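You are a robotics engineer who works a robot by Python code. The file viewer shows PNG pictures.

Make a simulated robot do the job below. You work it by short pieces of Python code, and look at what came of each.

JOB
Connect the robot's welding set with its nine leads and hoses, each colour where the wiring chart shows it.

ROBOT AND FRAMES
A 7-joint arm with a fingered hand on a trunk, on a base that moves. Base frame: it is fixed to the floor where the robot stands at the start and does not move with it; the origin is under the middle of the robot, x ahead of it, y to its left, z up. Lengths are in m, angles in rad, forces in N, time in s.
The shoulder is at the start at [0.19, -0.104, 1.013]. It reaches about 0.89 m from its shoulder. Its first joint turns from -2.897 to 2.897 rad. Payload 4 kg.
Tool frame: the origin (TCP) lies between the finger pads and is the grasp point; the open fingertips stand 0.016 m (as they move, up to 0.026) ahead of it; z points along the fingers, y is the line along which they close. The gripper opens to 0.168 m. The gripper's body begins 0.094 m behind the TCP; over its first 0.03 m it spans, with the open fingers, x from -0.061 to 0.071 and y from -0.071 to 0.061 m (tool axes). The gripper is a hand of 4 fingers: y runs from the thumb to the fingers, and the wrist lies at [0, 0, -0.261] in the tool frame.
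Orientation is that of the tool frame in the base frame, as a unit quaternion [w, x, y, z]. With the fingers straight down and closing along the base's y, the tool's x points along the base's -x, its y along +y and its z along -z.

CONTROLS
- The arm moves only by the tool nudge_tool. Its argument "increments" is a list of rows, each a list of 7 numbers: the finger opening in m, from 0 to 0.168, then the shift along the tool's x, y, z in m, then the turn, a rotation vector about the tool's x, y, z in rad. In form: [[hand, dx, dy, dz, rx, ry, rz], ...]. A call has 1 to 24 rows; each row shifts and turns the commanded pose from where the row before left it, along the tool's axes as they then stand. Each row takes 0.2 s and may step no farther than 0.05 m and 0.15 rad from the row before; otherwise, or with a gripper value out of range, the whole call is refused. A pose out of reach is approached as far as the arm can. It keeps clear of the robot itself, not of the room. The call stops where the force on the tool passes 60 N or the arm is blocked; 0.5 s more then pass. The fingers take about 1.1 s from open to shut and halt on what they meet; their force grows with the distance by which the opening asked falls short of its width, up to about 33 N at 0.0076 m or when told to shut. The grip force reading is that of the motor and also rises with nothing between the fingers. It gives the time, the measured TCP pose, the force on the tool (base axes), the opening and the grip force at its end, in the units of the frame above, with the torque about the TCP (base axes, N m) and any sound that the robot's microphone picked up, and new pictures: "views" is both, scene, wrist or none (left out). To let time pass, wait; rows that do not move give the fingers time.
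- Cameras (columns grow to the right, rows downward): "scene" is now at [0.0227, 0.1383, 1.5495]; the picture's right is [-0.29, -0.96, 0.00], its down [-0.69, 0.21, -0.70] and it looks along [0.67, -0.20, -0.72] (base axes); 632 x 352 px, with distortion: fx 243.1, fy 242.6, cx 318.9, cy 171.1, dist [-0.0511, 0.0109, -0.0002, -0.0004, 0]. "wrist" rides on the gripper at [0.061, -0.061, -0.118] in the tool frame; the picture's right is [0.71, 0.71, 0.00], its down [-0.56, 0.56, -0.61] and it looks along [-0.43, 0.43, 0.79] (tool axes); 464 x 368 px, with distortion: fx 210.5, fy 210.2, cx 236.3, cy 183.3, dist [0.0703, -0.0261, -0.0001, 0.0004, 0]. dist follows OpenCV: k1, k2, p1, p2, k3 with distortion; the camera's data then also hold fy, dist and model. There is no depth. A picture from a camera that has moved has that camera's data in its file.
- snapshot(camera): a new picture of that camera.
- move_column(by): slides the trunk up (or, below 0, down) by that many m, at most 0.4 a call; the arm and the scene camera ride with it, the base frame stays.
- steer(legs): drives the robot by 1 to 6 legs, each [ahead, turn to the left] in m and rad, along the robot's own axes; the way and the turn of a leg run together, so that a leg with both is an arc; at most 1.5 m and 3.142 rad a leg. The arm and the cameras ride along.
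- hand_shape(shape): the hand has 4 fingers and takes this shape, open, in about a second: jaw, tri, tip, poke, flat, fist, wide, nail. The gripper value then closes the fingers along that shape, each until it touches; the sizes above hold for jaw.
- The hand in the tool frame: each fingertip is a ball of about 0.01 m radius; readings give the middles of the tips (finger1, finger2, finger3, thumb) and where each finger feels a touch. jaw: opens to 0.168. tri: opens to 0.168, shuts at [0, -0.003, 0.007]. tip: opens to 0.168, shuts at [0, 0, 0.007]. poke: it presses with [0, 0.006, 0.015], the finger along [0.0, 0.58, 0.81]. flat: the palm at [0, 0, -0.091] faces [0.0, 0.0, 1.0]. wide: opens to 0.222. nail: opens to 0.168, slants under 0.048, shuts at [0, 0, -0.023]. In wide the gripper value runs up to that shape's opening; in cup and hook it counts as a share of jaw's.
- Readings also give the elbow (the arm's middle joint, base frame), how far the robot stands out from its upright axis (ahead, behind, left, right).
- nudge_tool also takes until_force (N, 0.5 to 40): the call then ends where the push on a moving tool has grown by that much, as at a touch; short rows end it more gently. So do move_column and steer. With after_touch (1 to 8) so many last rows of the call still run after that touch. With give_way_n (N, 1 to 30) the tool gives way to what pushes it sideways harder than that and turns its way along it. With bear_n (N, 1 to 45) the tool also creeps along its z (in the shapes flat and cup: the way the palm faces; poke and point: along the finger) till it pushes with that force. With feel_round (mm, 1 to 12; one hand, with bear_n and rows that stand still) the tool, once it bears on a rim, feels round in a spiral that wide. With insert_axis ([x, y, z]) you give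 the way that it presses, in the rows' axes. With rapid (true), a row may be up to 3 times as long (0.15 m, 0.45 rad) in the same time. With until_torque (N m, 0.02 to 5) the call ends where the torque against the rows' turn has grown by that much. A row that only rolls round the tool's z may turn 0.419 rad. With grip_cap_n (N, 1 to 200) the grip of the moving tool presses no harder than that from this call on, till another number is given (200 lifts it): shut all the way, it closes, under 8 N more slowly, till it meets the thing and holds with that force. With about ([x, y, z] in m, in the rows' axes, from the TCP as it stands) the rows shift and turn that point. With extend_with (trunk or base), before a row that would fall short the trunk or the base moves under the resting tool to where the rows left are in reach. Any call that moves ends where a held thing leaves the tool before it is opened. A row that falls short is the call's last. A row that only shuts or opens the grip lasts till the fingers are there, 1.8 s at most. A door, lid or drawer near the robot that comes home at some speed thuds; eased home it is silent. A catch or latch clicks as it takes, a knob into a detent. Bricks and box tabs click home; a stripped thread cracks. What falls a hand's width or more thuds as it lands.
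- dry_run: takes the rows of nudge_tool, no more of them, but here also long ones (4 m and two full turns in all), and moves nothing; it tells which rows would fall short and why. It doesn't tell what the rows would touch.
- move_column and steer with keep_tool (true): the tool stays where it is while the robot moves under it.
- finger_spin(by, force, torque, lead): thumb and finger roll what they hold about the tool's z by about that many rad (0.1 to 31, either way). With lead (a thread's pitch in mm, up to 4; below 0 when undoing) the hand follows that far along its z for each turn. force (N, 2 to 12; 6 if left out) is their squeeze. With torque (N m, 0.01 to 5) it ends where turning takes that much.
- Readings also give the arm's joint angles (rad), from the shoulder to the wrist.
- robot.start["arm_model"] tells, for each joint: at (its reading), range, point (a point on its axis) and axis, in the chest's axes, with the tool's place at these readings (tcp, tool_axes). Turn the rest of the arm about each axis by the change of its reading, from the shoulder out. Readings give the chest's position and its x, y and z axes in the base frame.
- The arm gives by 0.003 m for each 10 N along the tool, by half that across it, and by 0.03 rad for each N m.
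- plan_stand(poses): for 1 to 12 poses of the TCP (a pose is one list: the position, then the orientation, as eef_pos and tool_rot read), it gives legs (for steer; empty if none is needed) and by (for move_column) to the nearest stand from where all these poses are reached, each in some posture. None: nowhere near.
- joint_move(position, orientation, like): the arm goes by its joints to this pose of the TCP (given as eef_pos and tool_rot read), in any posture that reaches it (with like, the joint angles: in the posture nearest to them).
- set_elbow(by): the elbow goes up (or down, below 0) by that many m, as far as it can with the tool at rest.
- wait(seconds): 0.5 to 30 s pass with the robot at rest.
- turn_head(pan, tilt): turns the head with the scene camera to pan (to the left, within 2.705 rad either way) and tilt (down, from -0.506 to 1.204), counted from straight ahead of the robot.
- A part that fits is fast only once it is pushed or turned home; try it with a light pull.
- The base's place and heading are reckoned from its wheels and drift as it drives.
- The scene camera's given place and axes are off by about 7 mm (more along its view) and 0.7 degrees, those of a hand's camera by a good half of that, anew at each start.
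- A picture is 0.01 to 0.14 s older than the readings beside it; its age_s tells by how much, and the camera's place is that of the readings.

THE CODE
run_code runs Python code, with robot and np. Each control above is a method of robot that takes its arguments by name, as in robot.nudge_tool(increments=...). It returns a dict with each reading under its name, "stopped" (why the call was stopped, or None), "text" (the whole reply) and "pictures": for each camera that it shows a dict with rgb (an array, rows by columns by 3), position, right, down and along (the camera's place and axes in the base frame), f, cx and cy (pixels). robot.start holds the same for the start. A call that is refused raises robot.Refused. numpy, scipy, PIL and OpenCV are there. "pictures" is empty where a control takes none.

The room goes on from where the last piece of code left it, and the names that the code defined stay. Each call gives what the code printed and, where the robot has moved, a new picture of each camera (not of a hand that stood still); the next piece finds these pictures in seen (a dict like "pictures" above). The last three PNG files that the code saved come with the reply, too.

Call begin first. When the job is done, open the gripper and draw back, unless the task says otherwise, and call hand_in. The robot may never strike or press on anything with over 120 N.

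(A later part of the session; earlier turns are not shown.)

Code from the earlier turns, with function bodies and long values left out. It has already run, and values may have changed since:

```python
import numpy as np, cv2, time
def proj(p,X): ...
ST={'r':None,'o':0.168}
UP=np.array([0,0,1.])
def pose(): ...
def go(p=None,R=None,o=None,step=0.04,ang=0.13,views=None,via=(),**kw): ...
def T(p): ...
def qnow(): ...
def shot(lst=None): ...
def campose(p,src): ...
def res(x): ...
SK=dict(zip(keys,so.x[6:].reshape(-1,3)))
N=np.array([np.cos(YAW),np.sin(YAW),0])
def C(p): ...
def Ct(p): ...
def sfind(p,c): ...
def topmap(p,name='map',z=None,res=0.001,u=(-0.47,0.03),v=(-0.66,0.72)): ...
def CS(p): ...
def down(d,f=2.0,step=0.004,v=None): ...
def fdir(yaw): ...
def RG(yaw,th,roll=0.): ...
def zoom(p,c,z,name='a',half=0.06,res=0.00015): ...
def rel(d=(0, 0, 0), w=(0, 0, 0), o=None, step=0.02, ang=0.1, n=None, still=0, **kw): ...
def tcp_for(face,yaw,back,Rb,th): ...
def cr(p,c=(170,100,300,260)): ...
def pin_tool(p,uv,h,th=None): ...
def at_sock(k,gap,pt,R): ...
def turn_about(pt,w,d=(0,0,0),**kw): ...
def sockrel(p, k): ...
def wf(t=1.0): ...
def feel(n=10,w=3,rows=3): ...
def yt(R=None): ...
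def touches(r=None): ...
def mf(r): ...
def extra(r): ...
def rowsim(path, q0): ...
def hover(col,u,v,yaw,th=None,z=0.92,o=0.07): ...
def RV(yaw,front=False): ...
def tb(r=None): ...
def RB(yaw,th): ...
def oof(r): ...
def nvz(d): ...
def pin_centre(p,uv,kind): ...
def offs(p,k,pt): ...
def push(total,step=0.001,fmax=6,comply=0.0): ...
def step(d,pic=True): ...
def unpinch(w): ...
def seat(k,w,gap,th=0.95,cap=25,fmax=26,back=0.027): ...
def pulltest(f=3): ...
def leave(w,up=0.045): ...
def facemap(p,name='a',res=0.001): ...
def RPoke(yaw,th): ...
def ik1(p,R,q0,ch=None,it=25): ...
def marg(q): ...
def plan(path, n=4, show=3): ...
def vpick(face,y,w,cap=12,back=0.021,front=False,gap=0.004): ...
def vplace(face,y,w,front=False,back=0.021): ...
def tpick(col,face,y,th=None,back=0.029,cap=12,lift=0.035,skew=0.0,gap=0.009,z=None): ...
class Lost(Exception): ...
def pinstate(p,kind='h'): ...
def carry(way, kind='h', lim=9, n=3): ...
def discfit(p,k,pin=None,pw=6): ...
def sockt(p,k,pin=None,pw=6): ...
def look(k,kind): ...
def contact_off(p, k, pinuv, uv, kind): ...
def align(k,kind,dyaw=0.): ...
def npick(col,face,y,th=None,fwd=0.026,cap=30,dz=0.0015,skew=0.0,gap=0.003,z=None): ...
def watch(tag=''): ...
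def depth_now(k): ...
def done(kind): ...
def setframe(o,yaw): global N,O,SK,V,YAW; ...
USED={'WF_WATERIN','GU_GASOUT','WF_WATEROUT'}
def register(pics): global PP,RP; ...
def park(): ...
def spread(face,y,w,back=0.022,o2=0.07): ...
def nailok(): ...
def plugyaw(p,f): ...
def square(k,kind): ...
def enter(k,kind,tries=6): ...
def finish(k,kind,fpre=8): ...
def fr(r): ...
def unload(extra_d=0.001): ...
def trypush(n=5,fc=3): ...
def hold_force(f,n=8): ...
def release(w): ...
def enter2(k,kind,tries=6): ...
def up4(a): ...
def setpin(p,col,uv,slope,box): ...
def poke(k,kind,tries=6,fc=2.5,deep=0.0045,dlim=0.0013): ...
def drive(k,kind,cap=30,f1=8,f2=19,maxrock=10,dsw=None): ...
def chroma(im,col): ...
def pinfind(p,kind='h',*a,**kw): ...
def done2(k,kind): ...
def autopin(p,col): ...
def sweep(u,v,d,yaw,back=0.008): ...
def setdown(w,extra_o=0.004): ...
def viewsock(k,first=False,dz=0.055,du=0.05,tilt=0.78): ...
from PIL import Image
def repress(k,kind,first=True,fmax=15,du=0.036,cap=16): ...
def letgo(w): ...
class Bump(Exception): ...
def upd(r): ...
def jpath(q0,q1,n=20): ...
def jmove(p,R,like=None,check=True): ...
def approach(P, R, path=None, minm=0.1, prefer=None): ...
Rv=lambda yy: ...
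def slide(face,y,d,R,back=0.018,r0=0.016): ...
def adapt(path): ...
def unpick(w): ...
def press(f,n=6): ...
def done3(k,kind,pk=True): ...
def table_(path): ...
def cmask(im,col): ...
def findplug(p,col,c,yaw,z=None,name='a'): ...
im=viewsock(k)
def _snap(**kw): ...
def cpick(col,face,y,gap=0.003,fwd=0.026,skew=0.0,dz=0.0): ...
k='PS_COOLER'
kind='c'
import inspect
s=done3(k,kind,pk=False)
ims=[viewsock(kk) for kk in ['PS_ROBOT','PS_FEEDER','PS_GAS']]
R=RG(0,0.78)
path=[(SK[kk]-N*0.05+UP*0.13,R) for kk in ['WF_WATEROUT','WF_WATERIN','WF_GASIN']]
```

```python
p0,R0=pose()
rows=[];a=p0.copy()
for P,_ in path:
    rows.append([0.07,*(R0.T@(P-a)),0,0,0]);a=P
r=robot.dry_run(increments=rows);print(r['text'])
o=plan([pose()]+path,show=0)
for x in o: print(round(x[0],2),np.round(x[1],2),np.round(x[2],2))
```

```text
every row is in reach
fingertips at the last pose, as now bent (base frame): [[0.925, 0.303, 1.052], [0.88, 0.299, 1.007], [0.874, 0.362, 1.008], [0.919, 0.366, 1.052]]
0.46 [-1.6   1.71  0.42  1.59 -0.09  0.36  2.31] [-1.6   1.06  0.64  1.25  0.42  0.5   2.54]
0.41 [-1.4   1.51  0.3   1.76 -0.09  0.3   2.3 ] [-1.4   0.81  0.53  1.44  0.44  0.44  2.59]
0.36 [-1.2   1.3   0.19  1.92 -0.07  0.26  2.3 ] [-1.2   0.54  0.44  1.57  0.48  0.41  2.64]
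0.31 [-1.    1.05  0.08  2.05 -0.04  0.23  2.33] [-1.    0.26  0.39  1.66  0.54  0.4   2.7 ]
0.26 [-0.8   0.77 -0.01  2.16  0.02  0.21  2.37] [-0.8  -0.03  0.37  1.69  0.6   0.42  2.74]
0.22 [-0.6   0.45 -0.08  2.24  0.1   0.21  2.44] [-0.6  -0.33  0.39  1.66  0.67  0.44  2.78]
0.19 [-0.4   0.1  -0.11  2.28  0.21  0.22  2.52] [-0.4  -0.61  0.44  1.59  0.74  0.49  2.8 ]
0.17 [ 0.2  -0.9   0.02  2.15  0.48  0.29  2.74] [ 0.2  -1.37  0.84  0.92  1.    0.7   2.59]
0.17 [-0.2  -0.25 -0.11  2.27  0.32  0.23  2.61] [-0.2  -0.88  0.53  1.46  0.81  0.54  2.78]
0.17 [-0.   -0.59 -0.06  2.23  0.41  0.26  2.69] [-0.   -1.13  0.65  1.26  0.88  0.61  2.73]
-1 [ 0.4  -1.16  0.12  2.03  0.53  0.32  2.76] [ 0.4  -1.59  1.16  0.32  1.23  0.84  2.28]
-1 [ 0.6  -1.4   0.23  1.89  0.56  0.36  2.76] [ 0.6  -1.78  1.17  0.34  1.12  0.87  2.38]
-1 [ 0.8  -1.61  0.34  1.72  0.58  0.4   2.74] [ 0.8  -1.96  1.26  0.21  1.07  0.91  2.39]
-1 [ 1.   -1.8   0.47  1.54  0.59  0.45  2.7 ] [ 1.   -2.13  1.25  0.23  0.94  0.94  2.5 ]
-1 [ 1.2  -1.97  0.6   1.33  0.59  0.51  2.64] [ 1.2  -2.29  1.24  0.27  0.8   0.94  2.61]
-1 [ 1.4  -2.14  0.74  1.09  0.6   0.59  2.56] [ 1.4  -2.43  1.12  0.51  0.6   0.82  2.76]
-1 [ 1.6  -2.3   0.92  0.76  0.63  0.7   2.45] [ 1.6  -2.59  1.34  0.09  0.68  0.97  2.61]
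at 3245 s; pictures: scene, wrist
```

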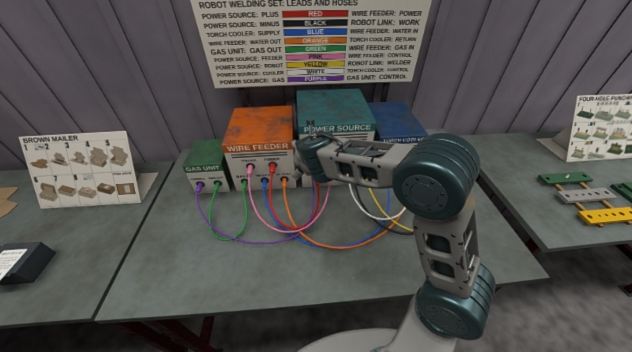

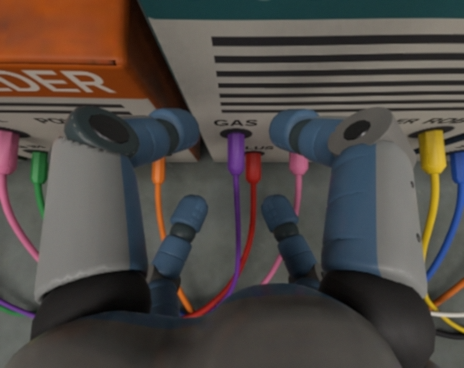

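```python
def view2(kk,P):
    r=go(P,RG(0,0.78),o=0.07,step=0.02,until_force=4)
    if r['stopped']: print('STOP',r['stopped']); raise Bump(kk)
    rel(still=2);p=shot();uv=proj(C(p),SK[kk]);x,y_=np.round(uv).astype(int)
    im=cv2.resize(p['rgb'][y_-9:y_+21,x-16:x+17],None,fx=9,fy=9,interpolation=cv2.INTER_CUBIC).copy()
    cv2.putText(im,kk,(3,14),cv2.FONT_HERSHEY_SIMPLEX,0.5,(255,255,0),1);print(kk,T(p['eef']),ST['r']['joint angles']);return im
ims=[]
for kk,dz in [('PS_PLUS',0.14),('WF_WATEROUT',0.14),('WF_POWER',0.065),('WF_WATERIN',0.14),('WF_CONTROL',0.065),('WF_GASIN',0.14)]:
    ims.append(view2(kk,SK[kk]-N*0.055+UP*dz))
Image.fromarray(np.vstack([np.hstack(ims[:3]),np.hstack(ims[3:])])).save('a.png')
```

```text
PS_PLUS [-0.0552  0.0554  1.0427] [0.829, -1.595, 0.281, 1.791, 0.55, 0.387, 2.724]
WF_WATEROUT [-0.0552  0.1792  1.0471] [0.52, -1.522, 0.431, 1.571, 0.738, 0.504, 2.772]
WF_POWER [-0.0545  0.2148  1.0443] [0.417, -1.471, 0.489, 1.491, 0.792, 0.539, 2.761]
WF_WATERIN [-0.057   0.2532  1.0456] [0.309, -1.408, 0.545, 1.401, 0.838, 0.574, 2.756]
WF_CONTROL [-0.054   0.2957  1.046 ] [0.169, -1.299, 0.616, 1.278, 0.887, 0.616, 2.717]
WF_GASIN [-0.0561  0.3299  1.0471] [0.047, -1.204, 0.674, 1.183, 0.93, 0.646, 2.686]
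at 3267 s; pictures: scene, wrist, a.png
```

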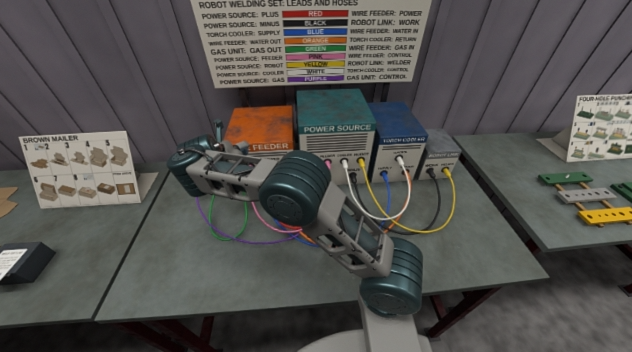

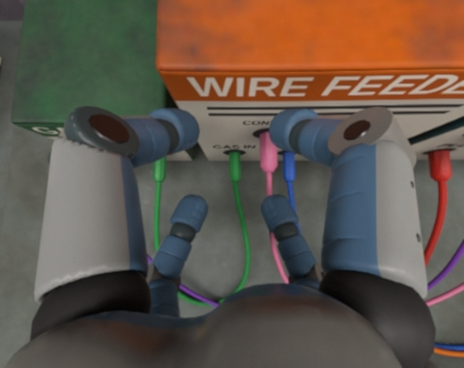

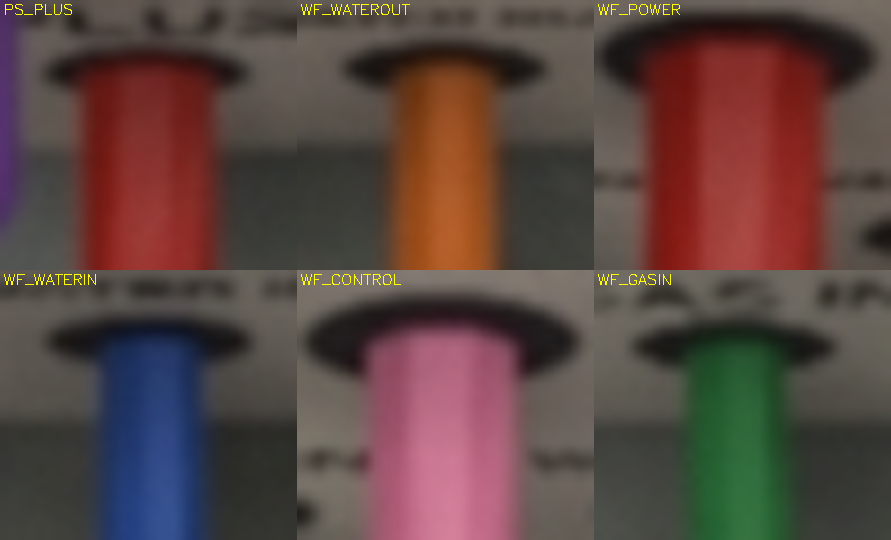

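```python
seq=[('PS_MINUS',0.14),('TC_SUPPLY',0.14),('TC_CONTROL',0.065),('TC_RETURN',0.14),('RL_WORK',0.14),('RL_WELDER',0.14)]
p0,R0=pose()
rows=[];a=p0.copy()
for kk,dz in seq:
    P=SK[kk]-N*0.055+UP*dz
    rows.append([0.07,*(R0.T@(P-a)),0,0,0]);a=P
r=robot.dry_run(increments=rows);print(r['text'])
o=plan([pose()]+[(SK[kk]-N*0.055+UP*dz,RG(0,0.78)) for kk,dz in seq],show=0)
for x in o: print(round(x[0],2),np.round(x[1],2),np.round(x[2],2))
```

```text
every row is in reach
fingertips at the last pose, as now bent (base frame): [[1.0, -0.49, 1.067], [0.955, -0.495, 1.022], [0.949, -0.431, 1.022], [0.994, -0.427, 1.067]]
0.2 [ 0.2  -1.38  0.84  0.89  1.04  0.72  2.55] [ 0.2   0.94  0.71  1.13 -0.94  0.65  2.05]
0.18 [-0.   -1.15  0.64  1.24  0.91  0.63  2.71] [-0.    1.19  0.95  0.68 -1.14  0.77  2.28]
-1 [-1.6   1.05  0.61  1.26  0.43  0.52  2.54] [-1.6   2.61  1.39  0.02 -0.72  0.85  2.2 ]
-1 [-1.4   0.8   0.5   1.45  0.45  0.47  2.59] [-1.4   2.45  1.21  0.35 -0.66  0.79  2.02]
-1 [-1.2   0.53  0.41  1.58  0.49  0.44  2.64] [-1.2   2.26  0.99  0.77 -0.6   0.57  1.91]
-1 [-1.    0.25  0.36  1.66  0.55  0.43  2.69] [-1.    2.15  1.24  0.26 -0.86  0.97  2.09]
-1 [-0.8  -0.05  0.35  1.68  0.62  0.44  2.73] [-0.8   1.99  1.24  0.25 -0.99  0.96  2.19]
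-1 [-0.6  -0.34  0.37  1.66  0.69  0.47  2.77] [-0.6   1.81  1.22  0.27 -1.1   0.92  2.28]
-1 [-0.4  -0.63  0.42  1.58  0.76  0.51  2.78] [-0.4   1.6   0.94  0.79 -0.93  0.77  2.03]
-1 [-0.2  -0.9   0.51  1.45  0.83  0.57  2.77] [-0.2   1.4   0.96  0.71 -1.06  0.77  2.17]
at 3267 s; pictures: scene, wrist
```

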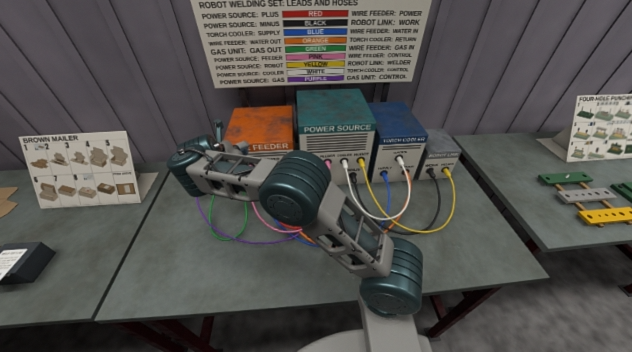

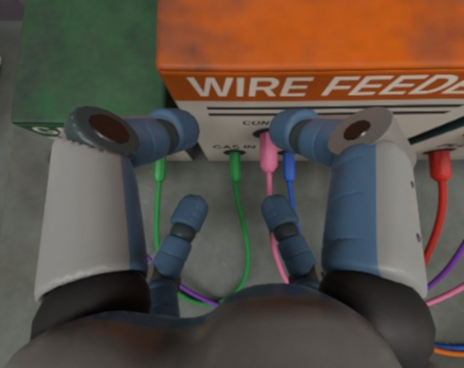

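```python
ims=[]
for kk,dz in seq:
    ims.append(view2(kk,SK[kk]-N*0.058+UP*(dz+0.003)))
Image.fromarray(np.vstack([np.hstack(ims[:3]),np.hstack(ims[3:])])).save('a.png')
```

```text
PS_MINUS [-0.0577 -0.085   1.0499] [1.035, -1.417, 0.124, 1.948, 0.274, 0.314, 2.545]
TC_SUPPLY [-0.0569 -0.2104  1.0519] [1.3, -1.3, 0.201, 1.852, 0.0, 0.311, 2.346]
TC_CONTROL [-0.0601 -0.2534  1.0495] [1.347, -1.204, 0.237, 1.813, -0.112, 0.316, 2.285]
TC_RETURN [-0.0577 -0.2993  1.0484] [1.374, -1.094, 0.293, 1.738, -0.213, 0.346, 2.224]
RL_WORK [-0.0592 -0.4039  1.0507] [1.44, -0.911, 0.473, 1.478, -0.405, 0.452, 2.136]
RL_WELDER [-0.0577 -0.466   1.0476] [1.4, -0.721, 0.607, 1.281, -0.541, 0.527, 2.122]
at 3309 s; pictures: scene, wrist, a.png
```

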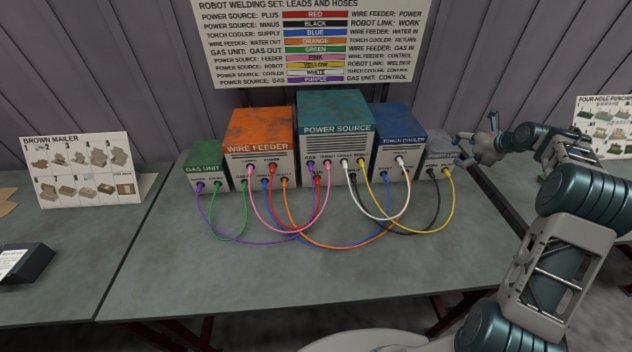

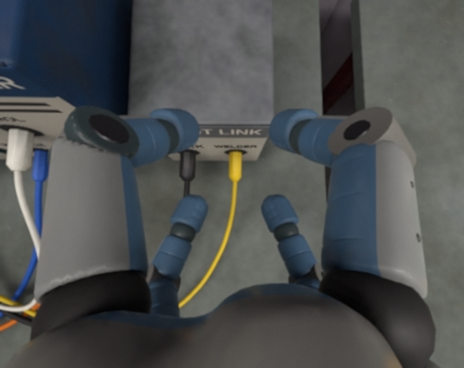

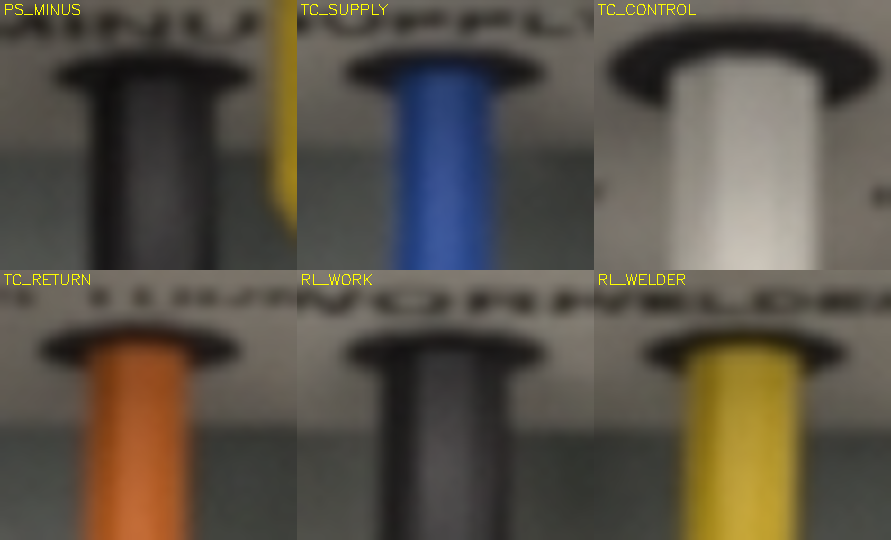

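```python
p0,R0=pose()
r=go(p0-N*0.14+UP*0.10,R0,o=0.07,step=0.03,until_force=5);print(r['stopped'],T(r['eef_pos']))
r=robot.nudge_tool(increments=[[0.16,0,0,0,0,0,0]]*4);print(r['opening'],r['touch'],r['stopped'])
r=robot.turn_head(pan=-0.03,tilt=0.55)
s=r['pictures']['scene'];im=s['rgb']
Image.fromarray(cv2.resize(im[0:150,195:465],None,fx=4,fy=4,interpolation=cv2.INTER_CUBIC)).save('a.png')
Image.fromarray(cv2.resize(im[130:320,170:490],None,fx=4,fy=4,interpolation=cv2.INTER_CUBIC)).save('b.png')
```

```text
None [-0.197  -0.4658  1.1471]
Traceback (most recent call last):
  File "code249", line 3, in <module>
    r=robot.nudge_tool(increments=[[0.16,0,0,0,0,0,0]]*4);print(r['opening'],r['touch'],r['stopped'])
                                                                             ~^^^^^^^^^
KeyError: 'touch'
at 3318 s; pictures: scene, wrist
```

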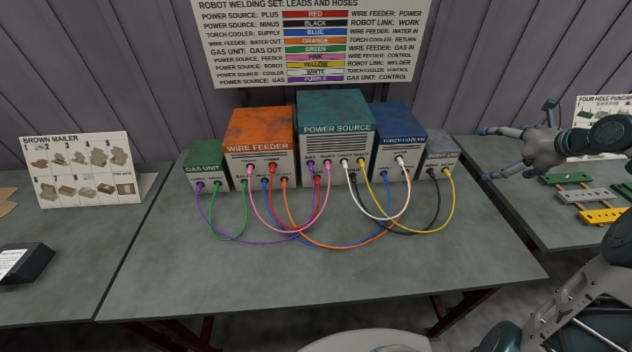

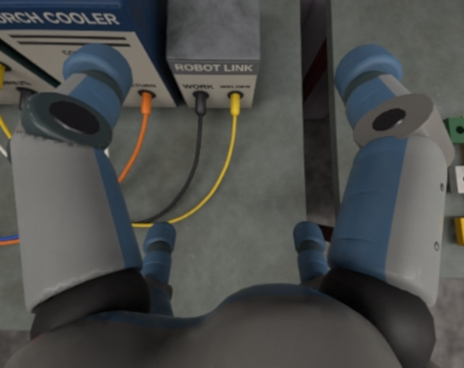

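```python
r=robot.turn_head(pan=-0.07,tilt=0.55)
s=r['pictures']['scene'];im=s['rgb']
Image.fromarray(cv2.resize(im[10:150,195:465],None,fx=4,fy=4,interpolation=cv2.INTER_CUBIC)).save('a.png')
Image.fromarray(cv2.resize(im[130:320,170:490],None,fx=4,fy=4,interpolation=cv2.INTER_CUBIC)).save('b.png')
r=robot.wait(seconds=3);print(r['text'])
```

```text
t: 3322.2
eef_pos: [0.8279, -0.4738, 1.1471]
tool_rot: [-0.162, 0.871, -0.309, 0.346]
ft_force: [-0.8, 0.0, -0.2]
mean force: [-0.08, 0.13, 0.04]
moment: [0.02, -0.04, -0.03]
opening: 0.1599
gripper_force: 0.0
shape: jaw
fingertips: [[0.0891, -0.0001, 0.0071], [0.0008, 0.089, 0.0071], [-0.0892, 0.0003, 0.0074], [0.0002, -0.0896, 0.0075]]
joint angles: [1.635, -0.75, 0.267, 1.438, -0.798, 0.7, 2.217]
elbow: [0.4189, -0.3377, 1.3308]
trunk travel left (down, up): [-0.572, 0.018]
robot x, y, heading: [0.2837, -0.1011, 0.096]
stands out: [0.575, 0.262, 0.267, 0.495]
chest position: [0.2827, -0.1053, 1.0882]
chest axes: [[0.9958, 0.0916, 0.0], [-0.0916, 0.9958, 0.0001], [0.0, -0.0001, 1.0]]
head pan, tilt: [-0.07, 0.548]
stops so far: 2, the hardest at 68 N
at 3322 s; pictures: scene, wrist, a.png, b.png
```

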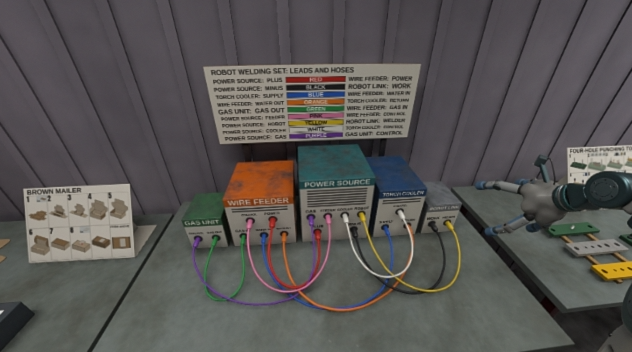

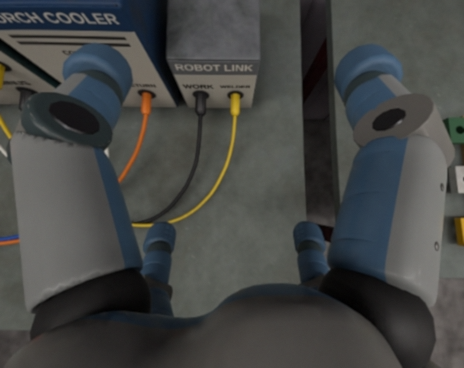

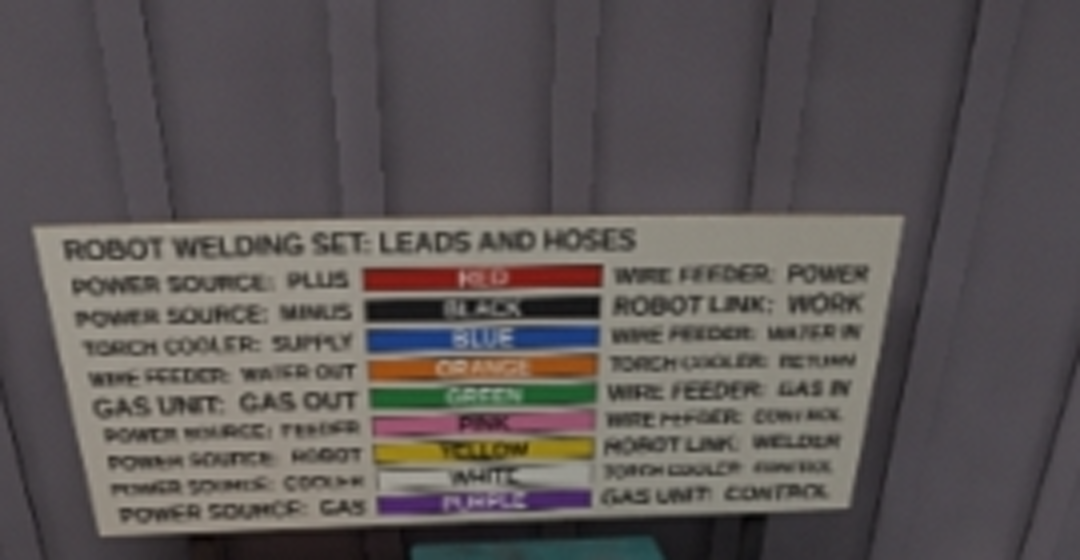

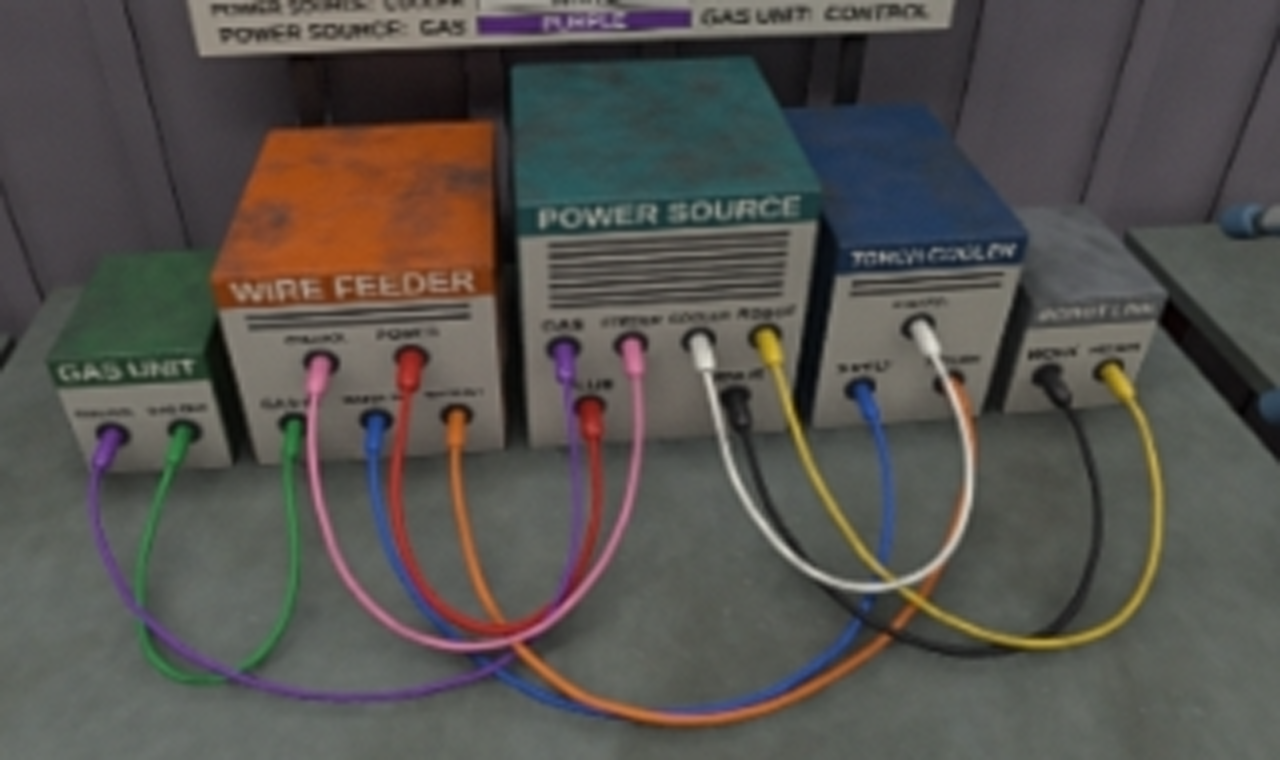

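Request:
hand_in()

```text
Handed in.
```

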